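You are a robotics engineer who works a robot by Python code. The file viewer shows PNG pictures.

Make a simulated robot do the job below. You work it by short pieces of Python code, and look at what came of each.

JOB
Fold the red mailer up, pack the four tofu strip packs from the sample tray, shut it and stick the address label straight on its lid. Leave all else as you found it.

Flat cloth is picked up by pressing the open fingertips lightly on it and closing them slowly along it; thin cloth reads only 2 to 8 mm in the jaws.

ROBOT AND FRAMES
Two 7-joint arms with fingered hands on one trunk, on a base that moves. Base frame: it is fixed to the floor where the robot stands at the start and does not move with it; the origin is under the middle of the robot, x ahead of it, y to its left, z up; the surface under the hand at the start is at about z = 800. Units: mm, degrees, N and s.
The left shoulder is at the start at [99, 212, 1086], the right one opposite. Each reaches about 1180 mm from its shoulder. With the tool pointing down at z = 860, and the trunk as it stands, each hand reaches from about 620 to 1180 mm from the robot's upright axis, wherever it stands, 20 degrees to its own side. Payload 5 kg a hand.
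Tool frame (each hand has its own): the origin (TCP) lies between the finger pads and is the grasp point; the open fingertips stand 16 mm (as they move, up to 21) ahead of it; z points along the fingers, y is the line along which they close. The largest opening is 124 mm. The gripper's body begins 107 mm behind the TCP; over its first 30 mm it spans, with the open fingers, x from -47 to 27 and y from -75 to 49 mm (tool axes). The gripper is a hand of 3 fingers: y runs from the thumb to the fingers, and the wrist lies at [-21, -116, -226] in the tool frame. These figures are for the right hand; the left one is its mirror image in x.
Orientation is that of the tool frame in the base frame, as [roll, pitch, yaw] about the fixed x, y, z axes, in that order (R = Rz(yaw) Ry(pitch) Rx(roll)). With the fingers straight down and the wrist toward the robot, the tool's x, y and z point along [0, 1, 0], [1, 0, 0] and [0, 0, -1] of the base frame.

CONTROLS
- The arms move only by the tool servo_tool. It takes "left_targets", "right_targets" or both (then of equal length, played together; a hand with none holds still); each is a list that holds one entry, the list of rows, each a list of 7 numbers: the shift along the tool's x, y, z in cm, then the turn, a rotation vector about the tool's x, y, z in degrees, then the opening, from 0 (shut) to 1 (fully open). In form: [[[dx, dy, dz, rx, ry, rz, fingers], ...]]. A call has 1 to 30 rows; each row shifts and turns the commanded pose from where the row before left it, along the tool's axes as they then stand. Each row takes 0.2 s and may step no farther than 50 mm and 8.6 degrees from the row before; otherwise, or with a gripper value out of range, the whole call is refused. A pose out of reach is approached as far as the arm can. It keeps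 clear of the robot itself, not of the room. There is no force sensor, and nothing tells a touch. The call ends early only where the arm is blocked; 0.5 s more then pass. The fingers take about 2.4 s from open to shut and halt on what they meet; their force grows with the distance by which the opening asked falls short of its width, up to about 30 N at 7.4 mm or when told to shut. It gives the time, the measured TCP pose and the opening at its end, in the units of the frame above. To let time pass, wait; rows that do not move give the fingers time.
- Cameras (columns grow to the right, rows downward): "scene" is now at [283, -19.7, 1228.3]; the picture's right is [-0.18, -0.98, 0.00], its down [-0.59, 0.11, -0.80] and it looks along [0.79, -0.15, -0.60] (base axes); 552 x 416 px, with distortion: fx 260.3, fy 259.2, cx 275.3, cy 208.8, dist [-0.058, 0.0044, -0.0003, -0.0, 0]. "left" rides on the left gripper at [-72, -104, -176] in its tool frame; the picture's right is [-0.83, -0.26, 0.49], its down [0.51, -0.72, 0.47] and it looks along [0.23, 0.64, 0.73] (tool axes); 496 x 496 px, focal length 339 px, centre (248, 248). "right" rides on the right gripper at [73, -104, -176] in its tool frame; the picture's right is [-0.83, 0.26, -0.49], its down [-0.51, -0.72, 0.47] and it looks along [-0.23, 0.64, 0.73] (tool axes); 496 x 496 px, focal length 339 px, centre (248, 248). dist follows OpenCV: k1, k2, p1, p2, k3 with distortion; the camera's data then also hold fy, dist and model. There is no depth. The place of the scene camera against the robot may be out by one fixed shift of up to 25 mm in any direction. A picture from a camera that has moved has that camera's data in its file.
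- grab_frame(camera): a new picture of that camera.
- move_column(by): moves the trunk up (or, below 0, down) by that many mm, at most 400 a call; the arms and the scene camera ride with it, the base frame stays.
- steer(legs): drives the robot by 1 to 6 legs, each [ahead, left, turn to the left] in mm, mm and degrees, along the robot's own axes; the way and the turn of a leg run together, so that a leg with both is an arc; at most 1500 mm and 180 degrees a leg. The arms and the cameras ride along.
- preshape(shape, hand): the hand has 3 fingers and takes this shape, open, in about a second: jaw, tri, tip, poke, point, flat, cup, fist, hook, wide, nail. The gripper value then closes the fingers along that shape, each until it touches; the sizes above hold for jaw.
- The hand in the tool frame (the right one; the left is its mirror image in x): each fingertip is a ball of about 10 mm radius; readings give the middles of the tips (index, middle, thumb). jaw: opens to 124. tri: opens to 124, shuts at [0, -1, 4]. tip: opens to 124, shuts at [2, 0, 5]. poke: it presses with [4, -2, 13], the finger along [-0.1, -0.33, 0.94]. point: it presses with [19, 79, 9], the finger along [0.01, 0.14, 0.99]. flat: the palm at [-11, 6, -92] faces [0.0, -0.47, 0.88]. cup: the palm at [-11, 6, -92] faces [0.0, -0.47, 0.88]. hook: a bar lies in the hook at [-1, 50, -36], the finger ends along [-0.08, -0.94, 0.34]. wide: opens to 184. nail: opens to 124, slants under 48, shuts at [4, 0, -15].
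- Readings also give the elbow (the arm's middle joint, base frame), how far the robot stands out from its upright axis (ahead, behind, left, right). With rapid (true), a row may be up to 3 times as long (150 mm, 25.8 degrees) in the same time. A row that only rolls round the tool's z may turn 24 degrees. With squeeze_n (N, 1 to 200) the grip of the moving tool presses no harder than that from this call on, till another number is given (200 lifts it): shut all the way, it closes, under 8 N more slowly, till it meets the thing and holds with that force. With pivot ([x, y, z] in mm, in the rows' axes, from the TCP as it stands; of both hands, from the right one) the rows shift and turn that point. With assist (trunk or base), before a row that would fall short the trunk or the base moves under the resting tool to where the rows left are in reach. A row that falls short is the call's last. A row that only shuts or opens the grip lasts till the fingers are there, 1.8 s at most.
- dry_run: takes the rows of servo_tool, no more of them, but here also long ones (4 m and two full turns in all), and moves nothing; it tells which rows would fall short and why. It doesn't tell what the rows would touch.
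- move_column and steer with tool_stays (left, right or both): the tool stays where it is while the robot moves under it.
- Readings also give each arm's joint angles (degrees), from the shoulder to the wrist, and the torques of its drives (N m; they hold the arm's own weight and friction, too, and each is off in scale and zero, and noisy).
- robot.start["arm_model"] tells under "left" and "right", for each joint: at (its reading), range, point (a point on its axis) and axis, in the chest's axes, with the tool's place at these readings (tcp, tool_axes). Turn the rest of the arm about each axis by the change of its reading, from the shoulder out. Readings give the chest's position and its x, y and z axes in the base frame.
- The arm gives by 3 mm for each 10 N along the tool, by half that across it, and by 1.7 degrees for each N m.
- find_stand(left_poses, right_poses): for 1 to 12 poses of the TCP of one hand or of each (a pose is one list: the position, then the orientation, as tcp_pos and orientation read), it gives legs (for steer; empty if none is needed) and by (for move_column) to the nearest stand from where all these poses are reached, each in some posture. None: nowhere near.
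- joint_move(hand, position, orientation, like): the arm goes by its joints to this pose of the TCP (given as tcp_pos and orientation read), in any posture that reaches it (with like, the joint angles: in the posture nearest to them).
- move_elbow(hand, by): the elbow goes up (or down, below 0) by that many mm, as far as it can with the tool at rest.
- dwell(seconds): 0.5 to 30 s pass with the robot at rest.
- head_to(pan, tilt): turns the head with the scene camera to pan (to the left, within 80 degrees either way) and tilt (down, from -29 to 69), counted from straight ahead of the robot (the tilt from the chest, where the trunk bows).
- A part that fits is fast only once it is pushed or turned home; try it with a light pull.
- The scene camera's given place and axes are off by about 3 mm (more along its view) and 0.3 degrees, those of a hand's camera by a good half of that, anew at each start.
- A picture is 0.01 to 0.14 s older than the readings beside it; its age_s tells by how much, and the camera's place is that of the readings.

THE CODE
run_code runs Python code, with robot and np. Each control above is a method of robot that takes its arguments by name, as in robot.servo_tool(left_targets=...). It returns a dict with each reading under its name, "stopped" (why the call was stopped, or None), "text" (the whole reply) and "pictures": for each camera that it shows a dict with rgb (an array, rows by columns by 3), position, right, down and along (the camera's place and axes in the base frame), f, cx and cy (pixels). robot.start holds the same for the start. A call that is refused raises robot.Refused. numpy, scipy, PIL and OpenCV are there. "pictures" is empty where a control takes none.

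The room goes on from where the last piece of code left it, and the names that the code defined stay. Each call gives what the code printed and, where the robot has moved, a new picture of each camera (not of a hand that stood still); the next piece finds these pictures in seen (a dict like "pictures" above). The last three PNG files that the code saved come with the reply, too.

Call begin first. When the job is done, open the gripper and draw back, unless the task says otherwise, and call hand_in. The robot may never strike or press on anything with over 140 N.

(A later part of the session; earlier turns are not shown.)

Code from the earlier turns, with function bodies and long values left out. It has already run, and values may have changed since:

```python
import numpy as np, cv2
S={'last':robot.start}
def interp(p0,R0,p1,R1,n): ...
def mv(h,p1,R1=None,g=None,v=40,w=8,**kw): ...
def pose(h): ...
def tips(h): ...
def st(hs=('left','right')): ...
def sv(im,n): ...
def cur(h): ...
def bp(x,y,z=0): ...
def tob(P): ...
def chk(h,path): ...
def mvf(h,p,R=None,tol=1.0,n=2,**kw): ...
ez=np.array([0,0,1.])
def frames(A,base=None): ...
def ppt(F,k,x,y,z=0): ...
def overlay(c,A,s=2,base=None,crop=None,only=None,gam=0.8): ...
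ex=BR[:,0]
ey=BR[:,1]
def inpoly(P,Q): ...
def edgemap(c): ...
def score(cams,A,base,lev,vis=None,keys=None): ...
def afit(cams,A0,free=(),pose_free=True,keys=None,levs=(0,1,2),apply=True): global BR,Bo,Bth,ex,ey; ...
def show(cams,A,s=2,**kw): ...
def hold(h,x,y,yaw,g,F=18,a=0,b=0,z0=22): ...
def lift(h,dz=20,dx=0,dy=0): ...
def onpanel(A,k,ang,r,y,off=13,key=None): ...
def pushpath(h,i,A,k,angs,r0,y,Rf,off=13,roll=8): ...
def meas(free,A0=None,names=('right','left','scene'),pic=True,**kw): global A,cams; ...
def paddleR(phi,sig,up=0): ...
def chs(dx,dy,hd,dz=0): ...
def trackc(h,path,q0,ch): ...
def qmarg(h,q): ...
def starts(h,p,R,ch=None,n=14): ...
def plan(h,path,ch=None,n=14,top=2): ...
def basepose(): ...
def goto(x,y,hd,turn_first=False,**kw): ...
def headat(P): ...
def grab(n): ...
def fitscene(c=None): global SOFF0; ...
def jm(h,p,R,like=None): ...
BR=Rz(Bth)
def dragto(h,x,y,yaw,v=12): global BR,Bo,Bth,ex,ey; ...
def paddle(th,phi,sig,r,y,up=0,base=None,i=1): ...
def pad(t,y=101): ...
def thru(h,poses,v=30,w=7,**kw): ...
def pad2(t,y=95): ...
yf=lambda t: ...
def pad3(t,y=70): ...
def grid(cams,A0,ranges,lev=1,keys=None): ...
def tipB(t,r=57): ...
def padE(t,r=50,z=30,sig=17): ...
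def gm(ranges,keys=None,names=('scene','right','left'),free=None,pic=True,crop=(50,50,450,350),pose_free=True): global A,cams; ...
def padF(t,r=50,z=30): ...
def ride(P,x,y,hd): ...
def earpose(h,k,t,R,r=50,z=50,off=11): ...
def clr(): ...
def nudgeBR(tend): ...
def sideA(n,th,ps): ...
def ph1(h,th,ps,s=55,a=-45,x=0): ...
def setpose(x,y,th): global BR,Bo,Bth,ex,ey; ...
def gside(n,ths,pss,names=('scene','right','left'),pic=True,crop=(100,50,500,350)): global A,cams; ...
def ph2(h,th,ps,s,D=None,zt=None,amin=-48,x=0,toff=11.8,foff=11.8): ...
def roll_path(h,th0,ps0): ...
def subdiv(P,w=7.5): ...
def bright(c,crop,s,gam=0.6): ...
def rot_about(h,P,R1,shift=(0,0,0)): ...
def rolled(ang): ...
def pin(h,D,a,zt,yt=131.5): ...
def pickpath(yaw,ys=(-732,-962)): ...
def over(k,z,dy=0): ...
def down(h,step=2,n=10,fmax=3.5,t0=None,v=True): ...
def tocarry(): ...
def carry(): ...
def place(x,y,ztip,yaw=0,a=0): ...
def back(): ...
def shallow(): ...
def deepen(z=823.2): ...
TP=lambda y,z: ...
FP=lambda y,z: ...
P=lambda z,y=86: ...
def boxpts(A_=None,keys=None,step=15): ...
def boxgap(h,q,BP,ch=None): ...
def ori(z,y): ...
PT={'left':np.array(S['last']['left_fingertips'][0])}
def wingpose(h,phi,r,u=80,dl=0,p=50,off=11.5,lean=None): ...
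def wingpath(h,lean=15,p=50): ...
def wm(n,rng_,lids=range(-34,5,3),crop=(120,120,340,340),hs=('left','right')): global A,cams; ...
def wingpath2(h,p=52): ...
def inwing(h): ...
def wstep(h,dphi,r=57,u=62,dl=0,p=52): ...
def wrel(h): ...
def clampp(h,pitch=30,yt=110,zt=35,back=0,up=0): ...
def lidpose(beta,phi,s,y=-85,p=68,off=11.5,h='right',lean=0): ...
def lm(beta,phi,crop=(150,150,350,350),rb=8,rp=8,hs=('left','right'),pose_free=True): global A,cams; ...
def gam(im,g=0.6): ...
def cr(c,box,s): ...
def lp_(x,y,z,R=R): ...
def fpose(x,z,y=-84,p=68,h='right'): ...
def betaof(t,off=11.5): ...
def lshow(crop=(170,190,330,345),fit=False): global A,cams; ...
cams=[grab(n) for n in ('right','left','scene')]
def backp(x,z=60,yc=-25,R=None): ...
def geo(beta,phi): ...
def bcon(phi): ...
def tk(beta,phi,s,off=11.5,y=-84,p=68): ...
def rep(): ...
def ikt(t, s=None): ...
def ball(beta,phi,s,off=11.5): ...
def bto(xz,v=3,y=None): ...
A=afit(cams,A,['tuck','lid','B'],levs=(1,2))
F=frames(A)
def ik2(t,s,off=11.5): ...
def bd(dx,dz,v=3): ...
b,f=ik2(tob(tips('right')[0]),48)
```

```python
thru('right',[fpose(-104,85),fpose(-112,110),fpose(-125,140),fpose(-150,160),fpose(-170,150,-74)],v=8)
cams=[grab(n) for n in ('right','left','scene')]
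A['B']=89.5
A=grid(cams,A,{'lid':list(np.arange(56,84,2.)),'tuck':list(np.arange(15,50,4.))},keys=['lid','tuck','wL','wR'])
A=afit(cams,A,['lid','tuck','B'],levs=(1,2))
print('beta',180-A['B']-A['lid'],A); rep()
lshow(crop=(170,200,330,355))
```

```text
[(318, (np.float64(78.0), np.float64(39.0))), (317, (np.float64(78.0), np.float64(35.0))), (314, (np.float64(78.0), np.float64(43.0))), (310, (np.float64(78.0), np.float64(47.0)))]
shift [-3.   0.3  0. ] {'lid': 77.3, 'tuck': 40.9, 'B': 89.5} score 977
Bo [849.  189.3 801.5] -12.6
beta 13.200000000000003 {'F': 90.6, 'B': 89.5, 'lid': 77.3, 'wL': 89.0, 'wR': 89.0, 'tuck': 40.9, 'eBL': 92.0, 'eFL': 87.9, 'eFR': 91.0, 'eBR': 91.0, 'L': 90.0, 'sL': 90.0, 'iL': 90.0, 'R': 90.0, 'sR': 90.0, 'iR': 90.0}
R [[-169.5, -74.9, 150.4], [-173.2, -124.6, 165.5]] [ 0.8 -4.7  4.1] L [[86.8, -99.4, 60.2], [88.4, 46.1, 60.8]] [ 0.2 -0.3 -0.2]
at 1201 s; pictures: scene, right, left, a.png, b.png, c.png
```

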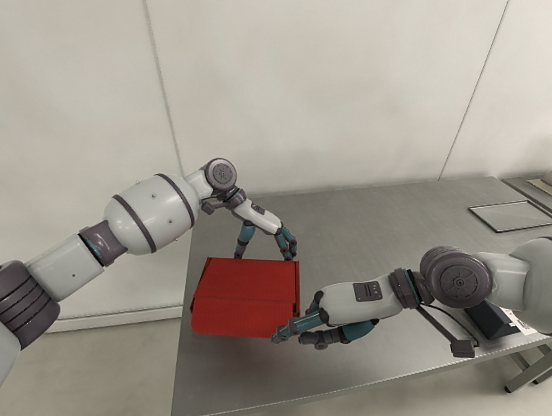

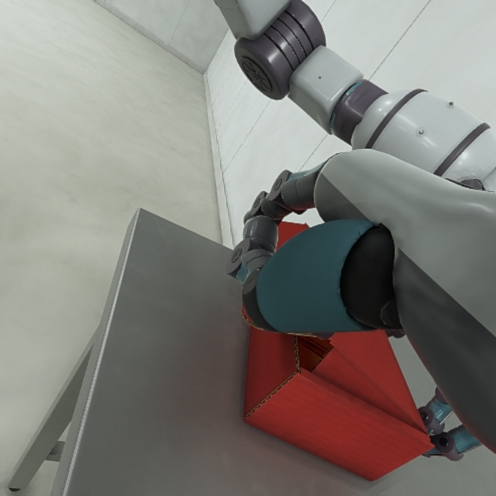

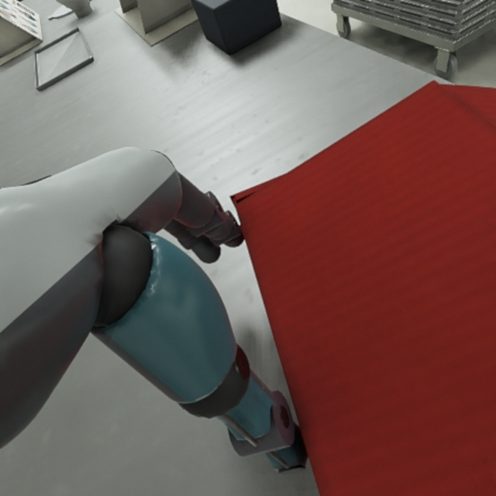

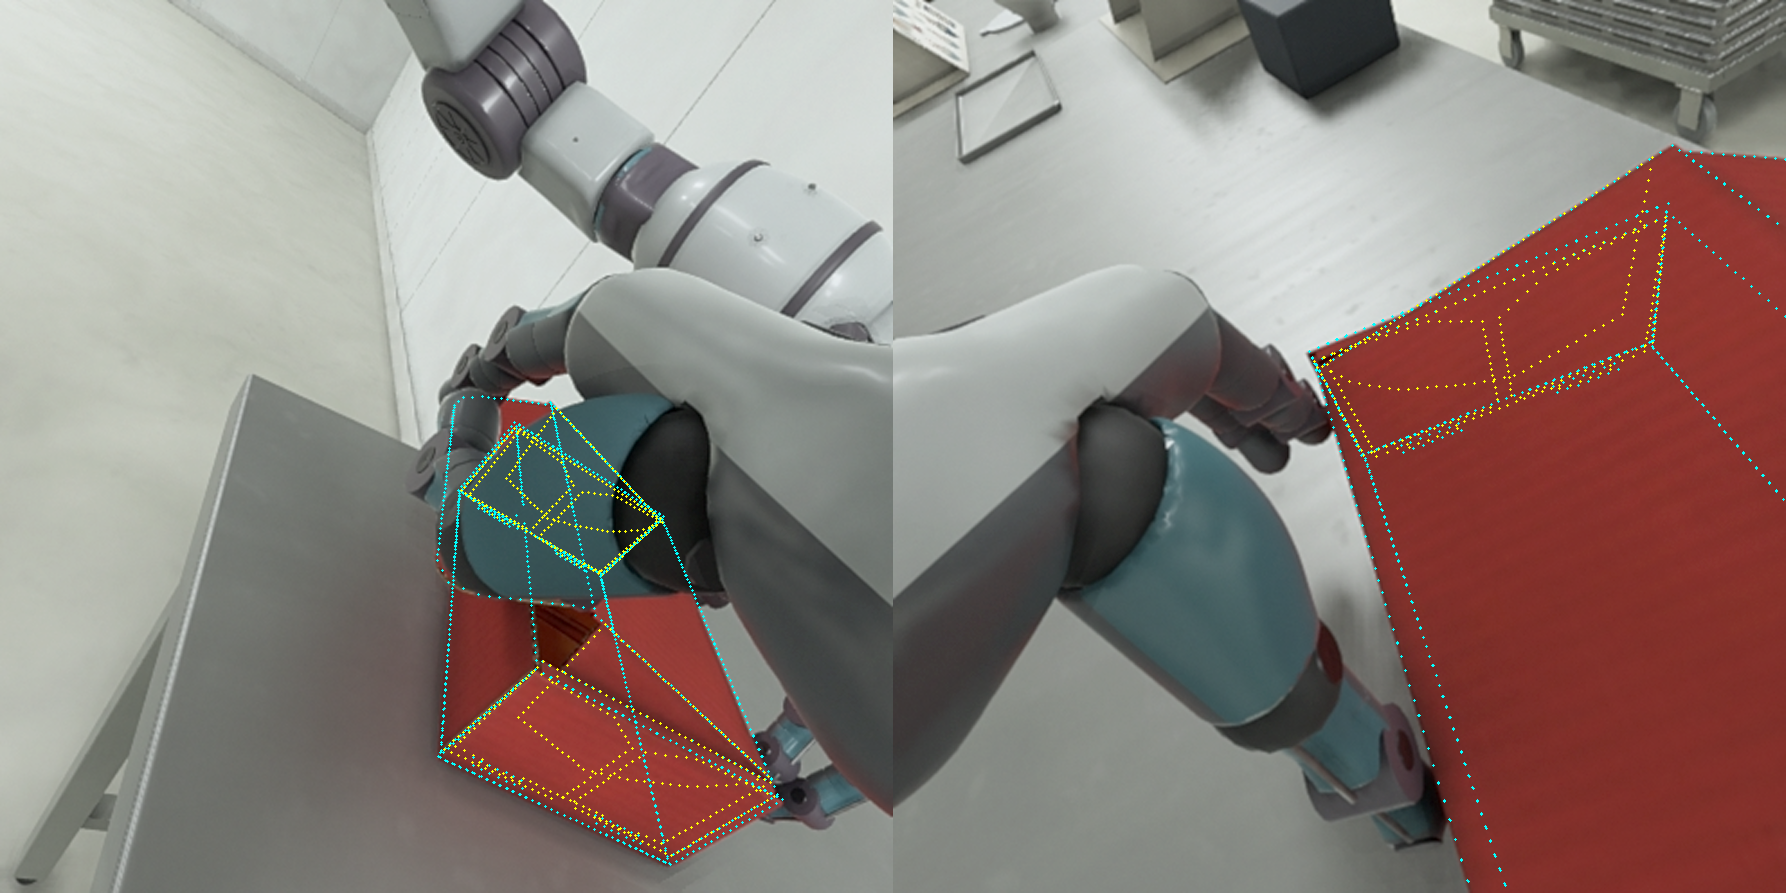

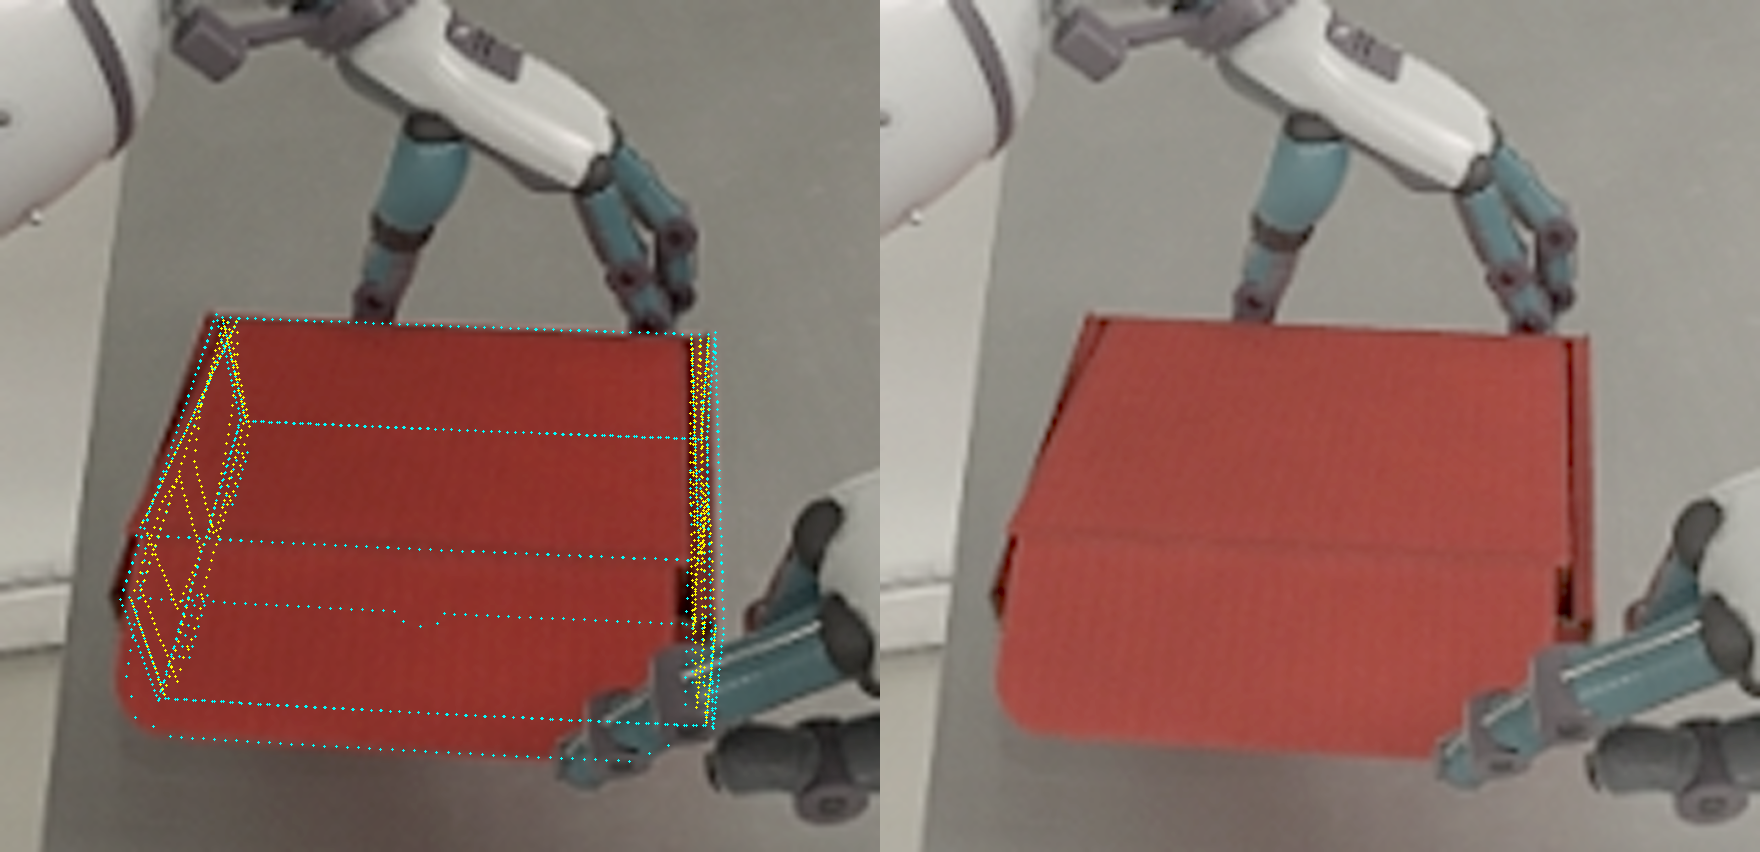

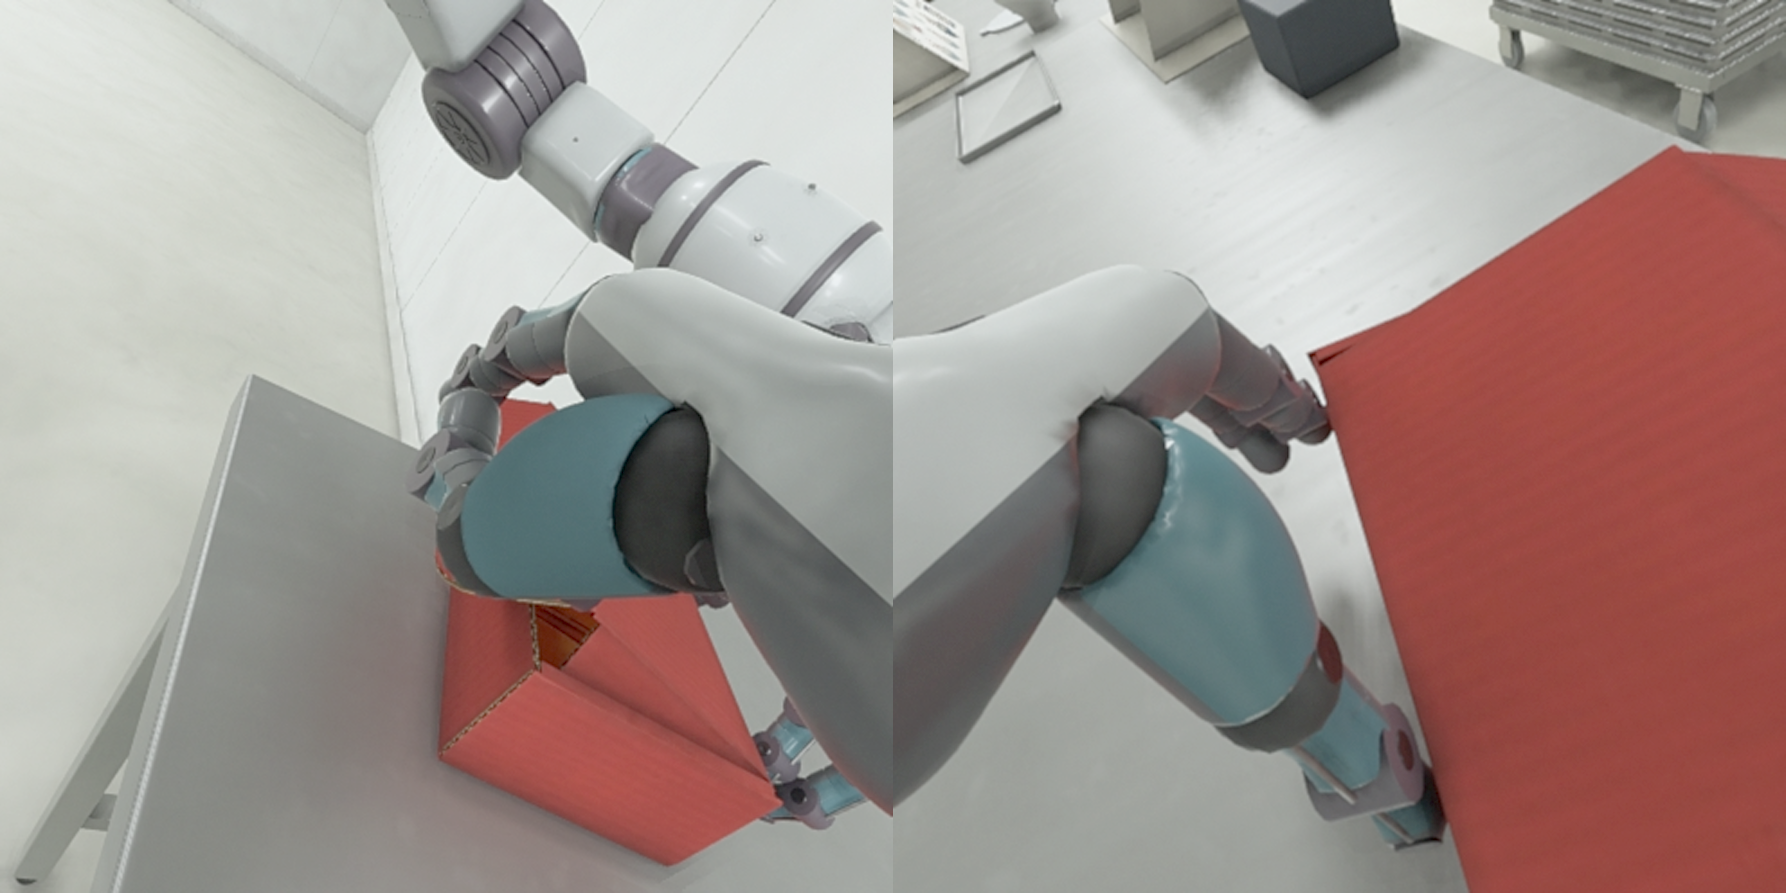

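```python
setpose(849.5,190.2,-12.6); A['tuck']=39.5; Hx,Hz=77.0,77.9
def fpose(x,z,y=-84,p=68,h='right',lean=0):
    p_=np.radians(p); U=ex*np.sin(np.radians(lean))+ez*np.cos(np.radians(lean)); R=ori(ey*np.cos(p_)-U*np.sin(p_),U)
    return bp(x,y,z)-R@PT[h],R
def edge(b,f): C,u,n=geo(b,f); return C+71.6*u
print(edge(13.2,39.5))
E=lambda x,z: fpose(x,z,-74,68,lean=-12)
path=[E(-165,110),E(-160,75),E(-143,75),E(-120,88),E(-78,94)]
pp=[];a=cur('right')
for e in path: pp+=interp(a[0],a[1],e[0],e[1],4); a=e
chk('right',pp)
mv('right',*path[0],v=15); mvf('right',*E(-152,75),v=10)
rep(); print(clr()); st(['right'])
lshow(crop=(170,200,330,355))
```

```text
[-133.412191     80.47257662]
right err 0.3 {'table': 72, 'disp': 112, 'card': 273} gap 147 [86, 71, -85, 126, 102, -21, -53]
R [[-152.2, -73.7, 75.5], [-158.8, -123.5, 89.5]] [ 0.4 -0.1 -0.8] L [[86.4, -99.0, 60.5], [88.3, 45.1, 60.7]] [-0.4 -1.   0.6]
{'left': {'table': 111, 'disp': 457, 'card': 683}, 'right': {'table': 73, 'disp': 114, 'card': 297}}
None
right [693.5  75.7 852.5] [157.8  11.9 167.4] w 118.8 point q [82, 74, -89, 134, 84, -16, -40] el [ 421. -471. 1153.] tips [[684.9, 151.4, 877.0], [687.3, 41.8, 915.2], [667.6, 104.3, 891.0]]
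t 1204.4 stopped None
at 1205 s; pictures: scene, right, a.png, b.png, c.png
```

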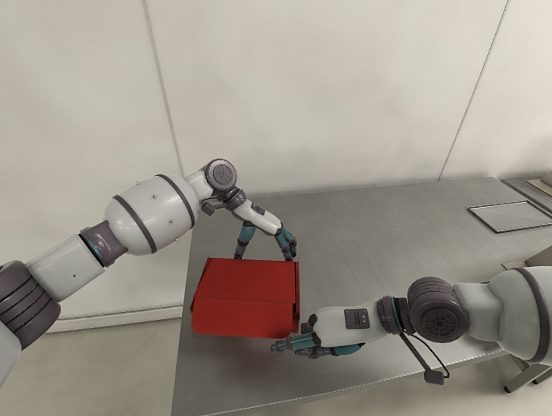

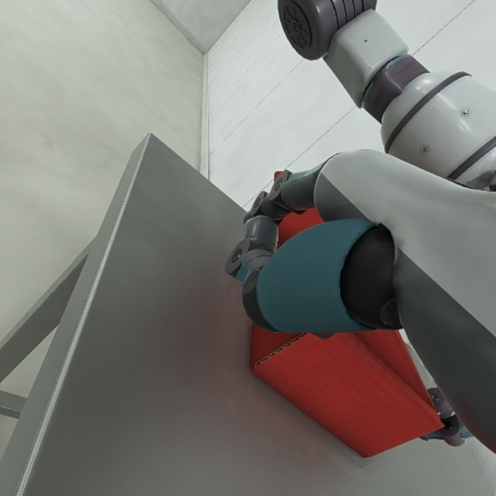

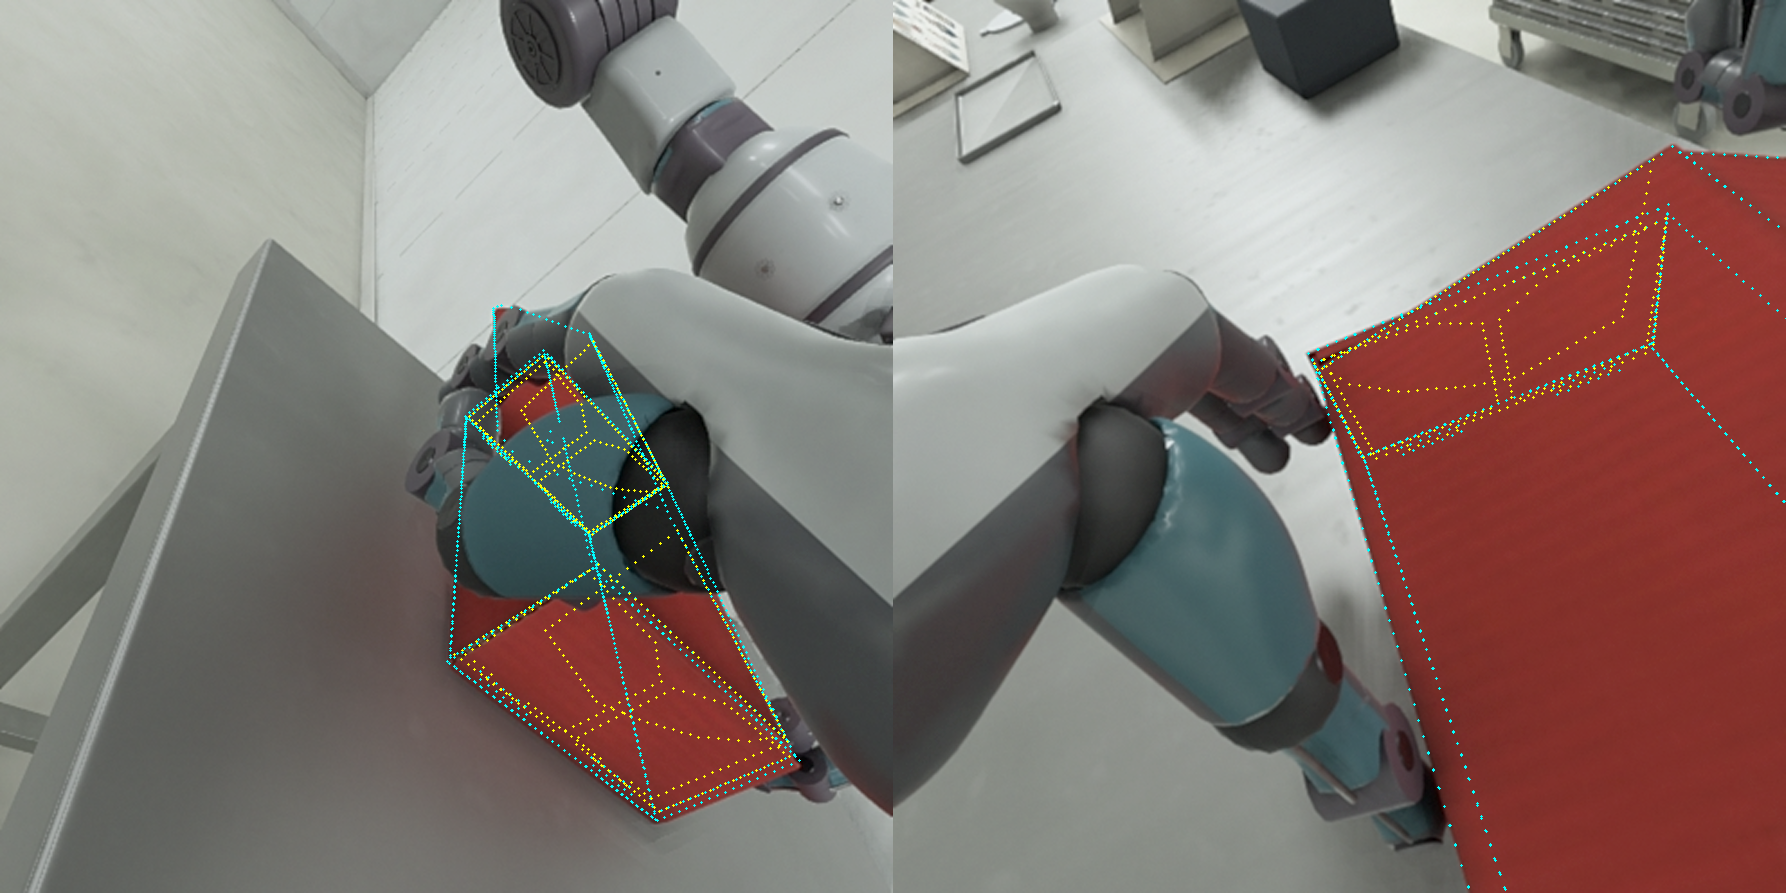

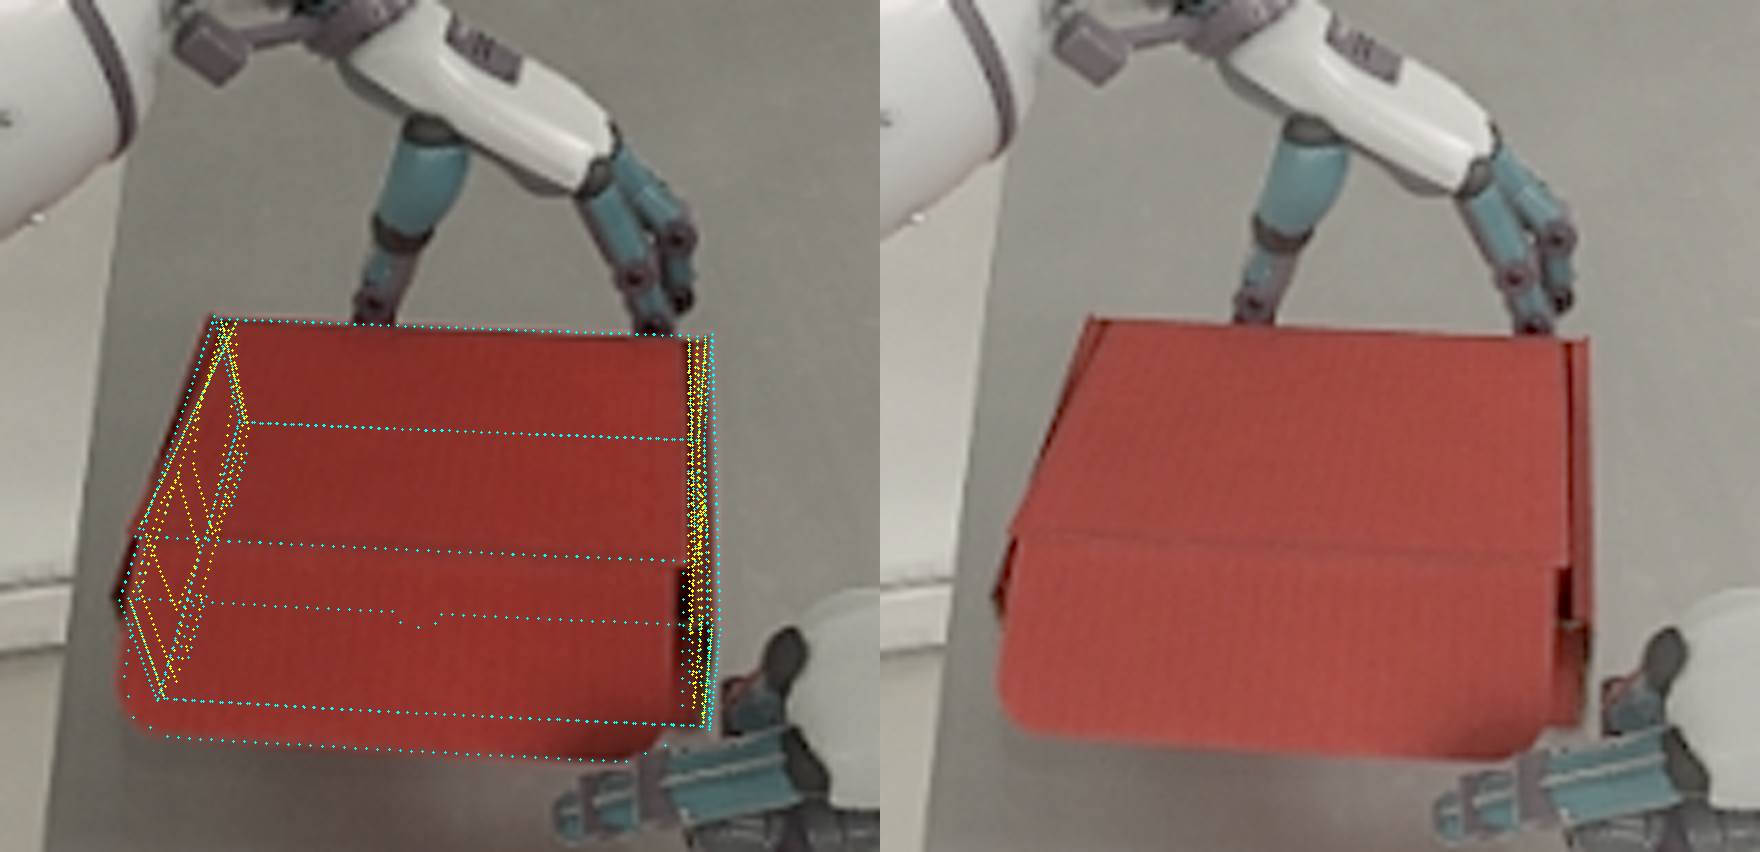

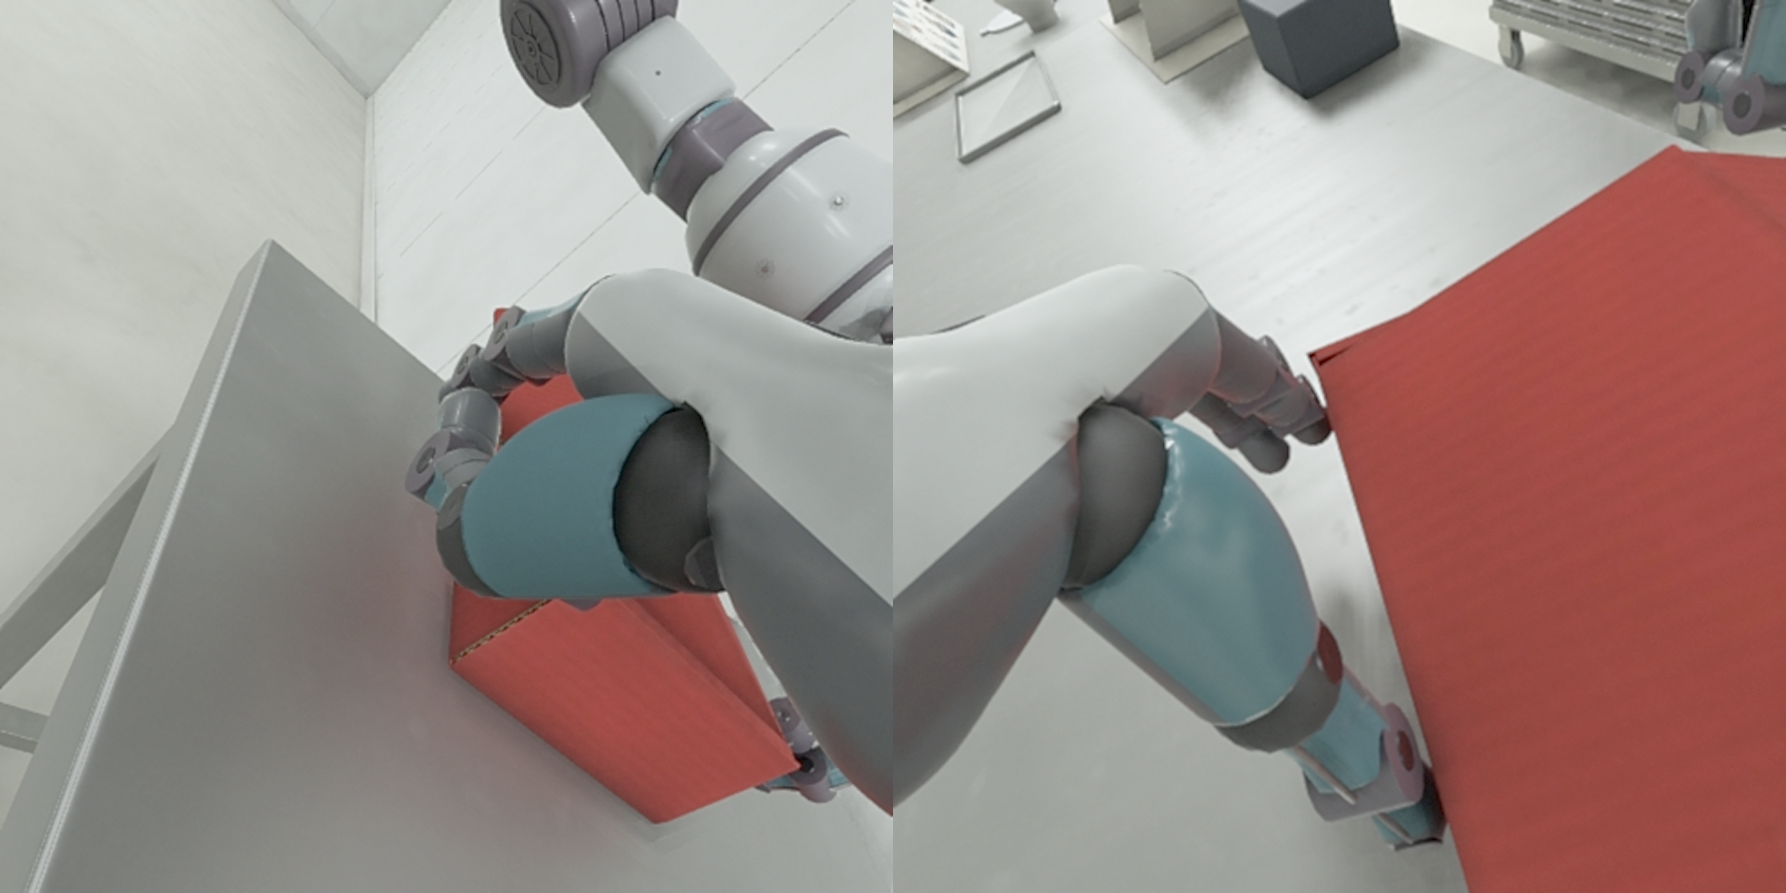

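```python
tR=np.array(S['last']['right_joint torques']); tL=np.array(S['last']['left_joint torques'])
from scipy.optimize import fsolve
def ike(dx=10,dz=5):
    t=tob(tips('right')[0]); return fsolve(lambda x:edge(*x)-np.array([t[0]+dx,t[2]+dz]),[25,70]).round(1)
thru('right',[E(-141,75),E(-130,79),E(-116,85)],v=3); rep()
b,f=ike(); print(b,f)
A['lid']=180-A['B']-b; A['tuck']=f
lshow(crop=(170,200,330,355))
```

```text
R [[-118.6, -72.0, 87.2], [-124.0, -121.9, 99.6]] [-2.9  4.2 -3.8] L [[87.6, -90.7, 60.4], [89.2, 40.6, 63.8]] [ 4.8 -3.   1.3]
25.8 71.1
at 1211 s; pictures: scene, right, a.png, b.png, c.png
```

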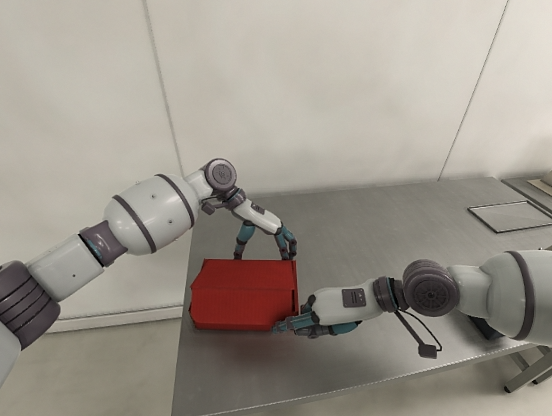

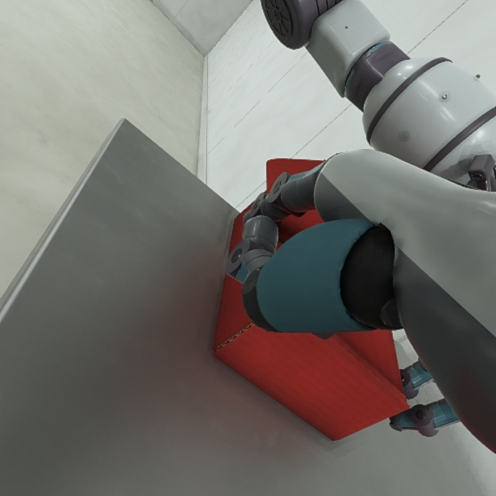

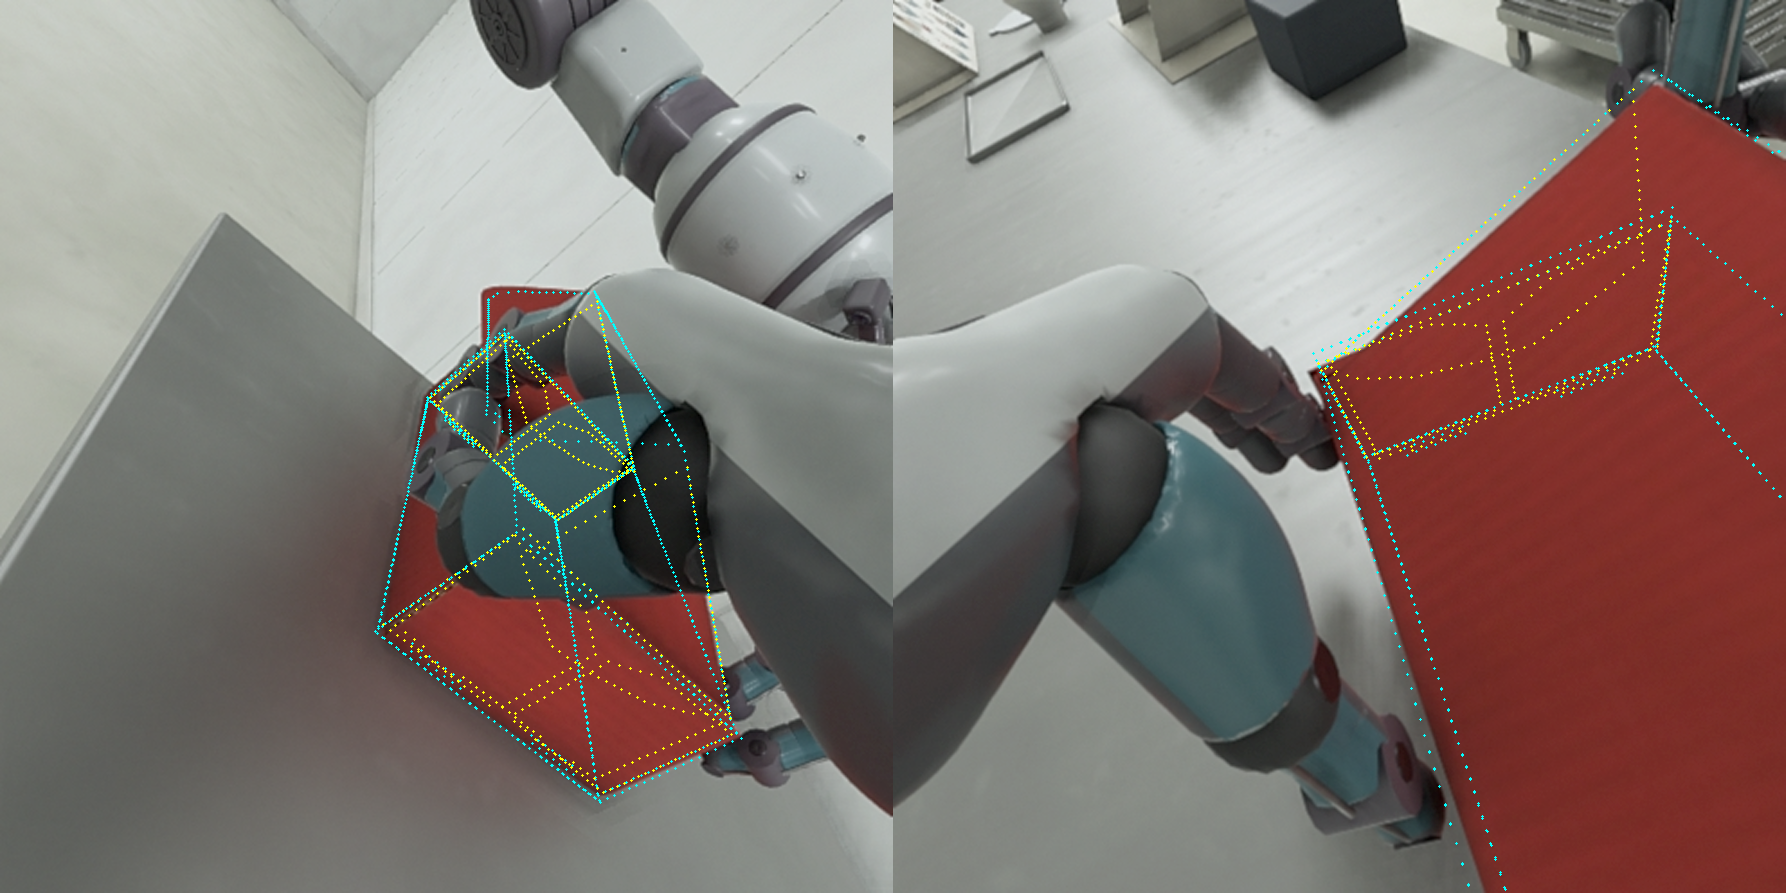

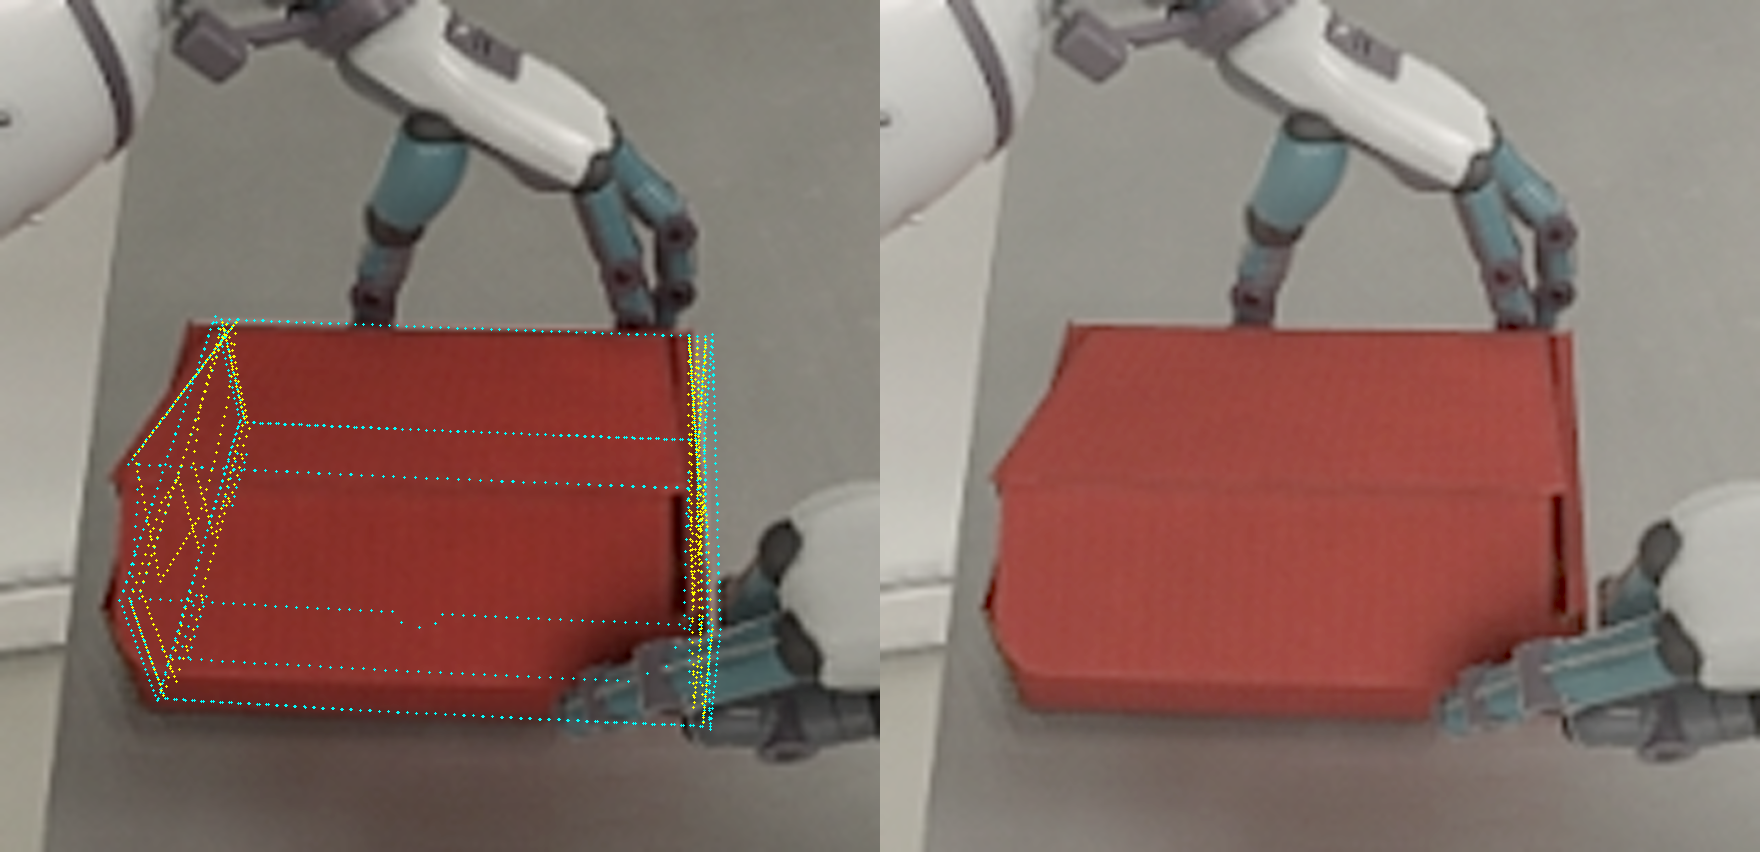

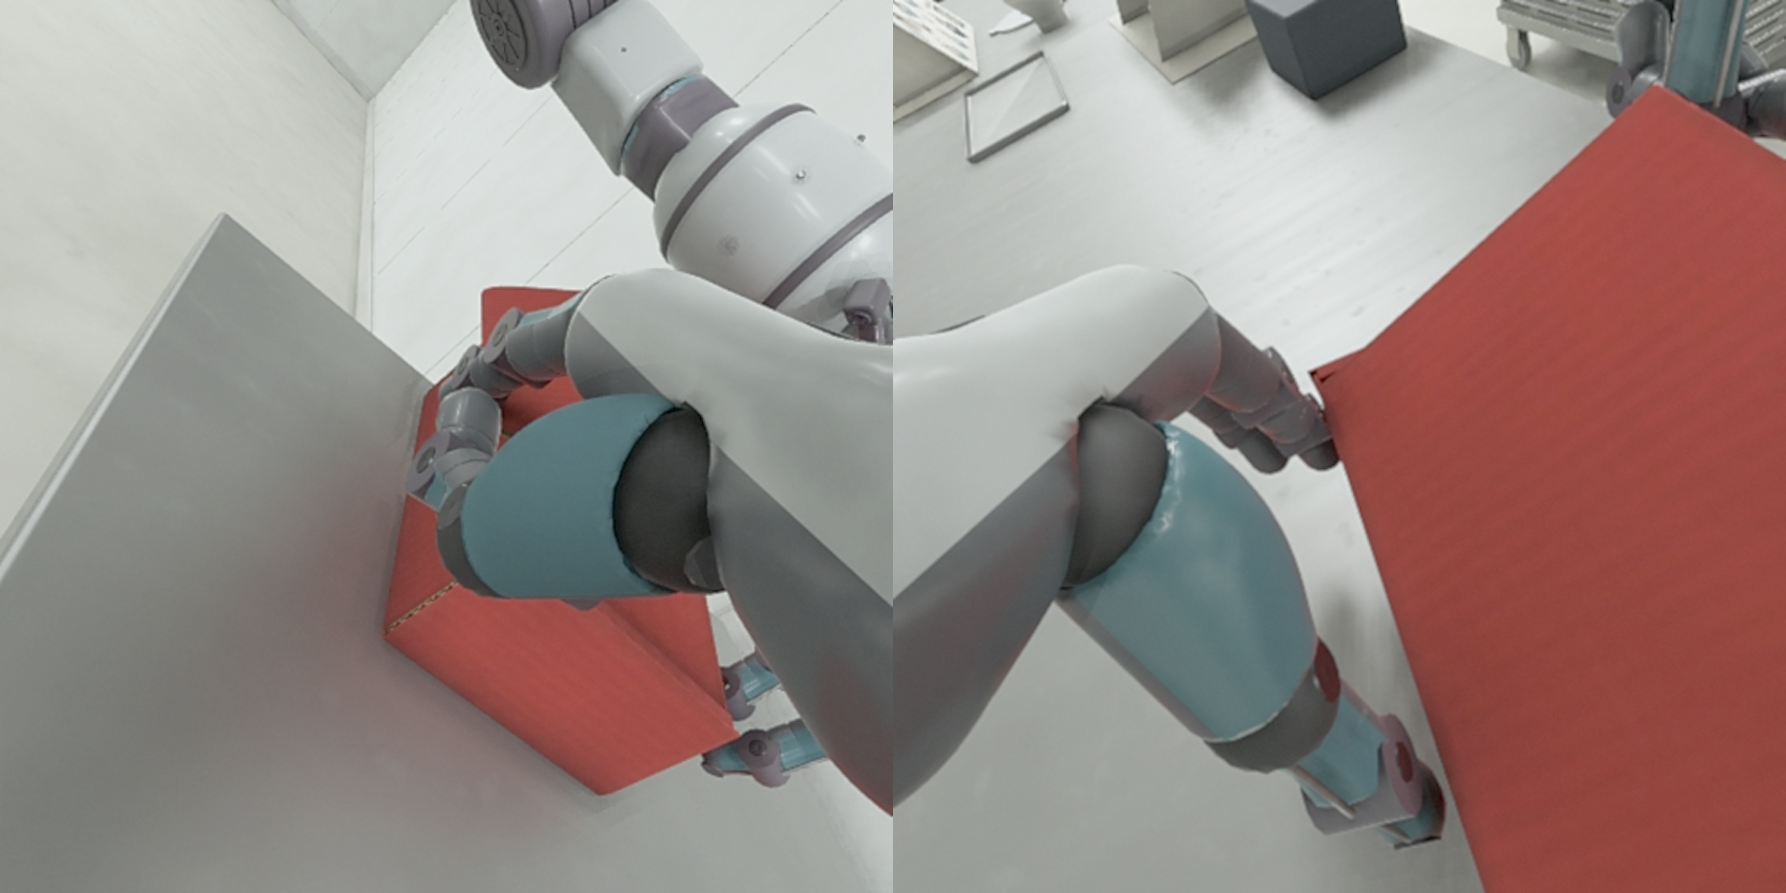

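```python
setpose(850,197,-11); A.update(lid=65.5,tuck=68)
A=afit(cams,A,['tuck','lid','B'],levs=(1,2))
F=frames(A)
print(tob(tips('left')).round(1), tob(tips('right')).round(1),(np.linalg.inv(F['tuck'])@np.r_[tips('right')[0],1]).round(1), 180-A['B']-A['lid'], tob(ppt(F,'tuck',71.6,-80)).round(1))
sv(np.hstack([overlay(c,A,1.8) for c in cams[:2]]),'a.png')
sv(overlay(cams[2],A,5.5,crop=(170,200,330,355)),'b.png')
```

```text
shift [ 0.  -0.3  0. ] {'tuck': 68.3, 'lid': 65.5, 'B': 89.5} score 979
Bo [850.  196.7 801.5] -11.0
[[  85.8  -99.6   60.4]
 [ 109.1 -110.6   57.2]
 [  91.1   31.6   63.8]] [[-119.8  -75.1   87.2]
 [ -94.7 -182.1  123.9]
 [-126.6 -124.9   99.6]] [ 81.3 -75.1  -2.2   1. ] 25.0 [-111.2  -80.    92.3]
at 1211 s; pictures: a.png, b.png
```

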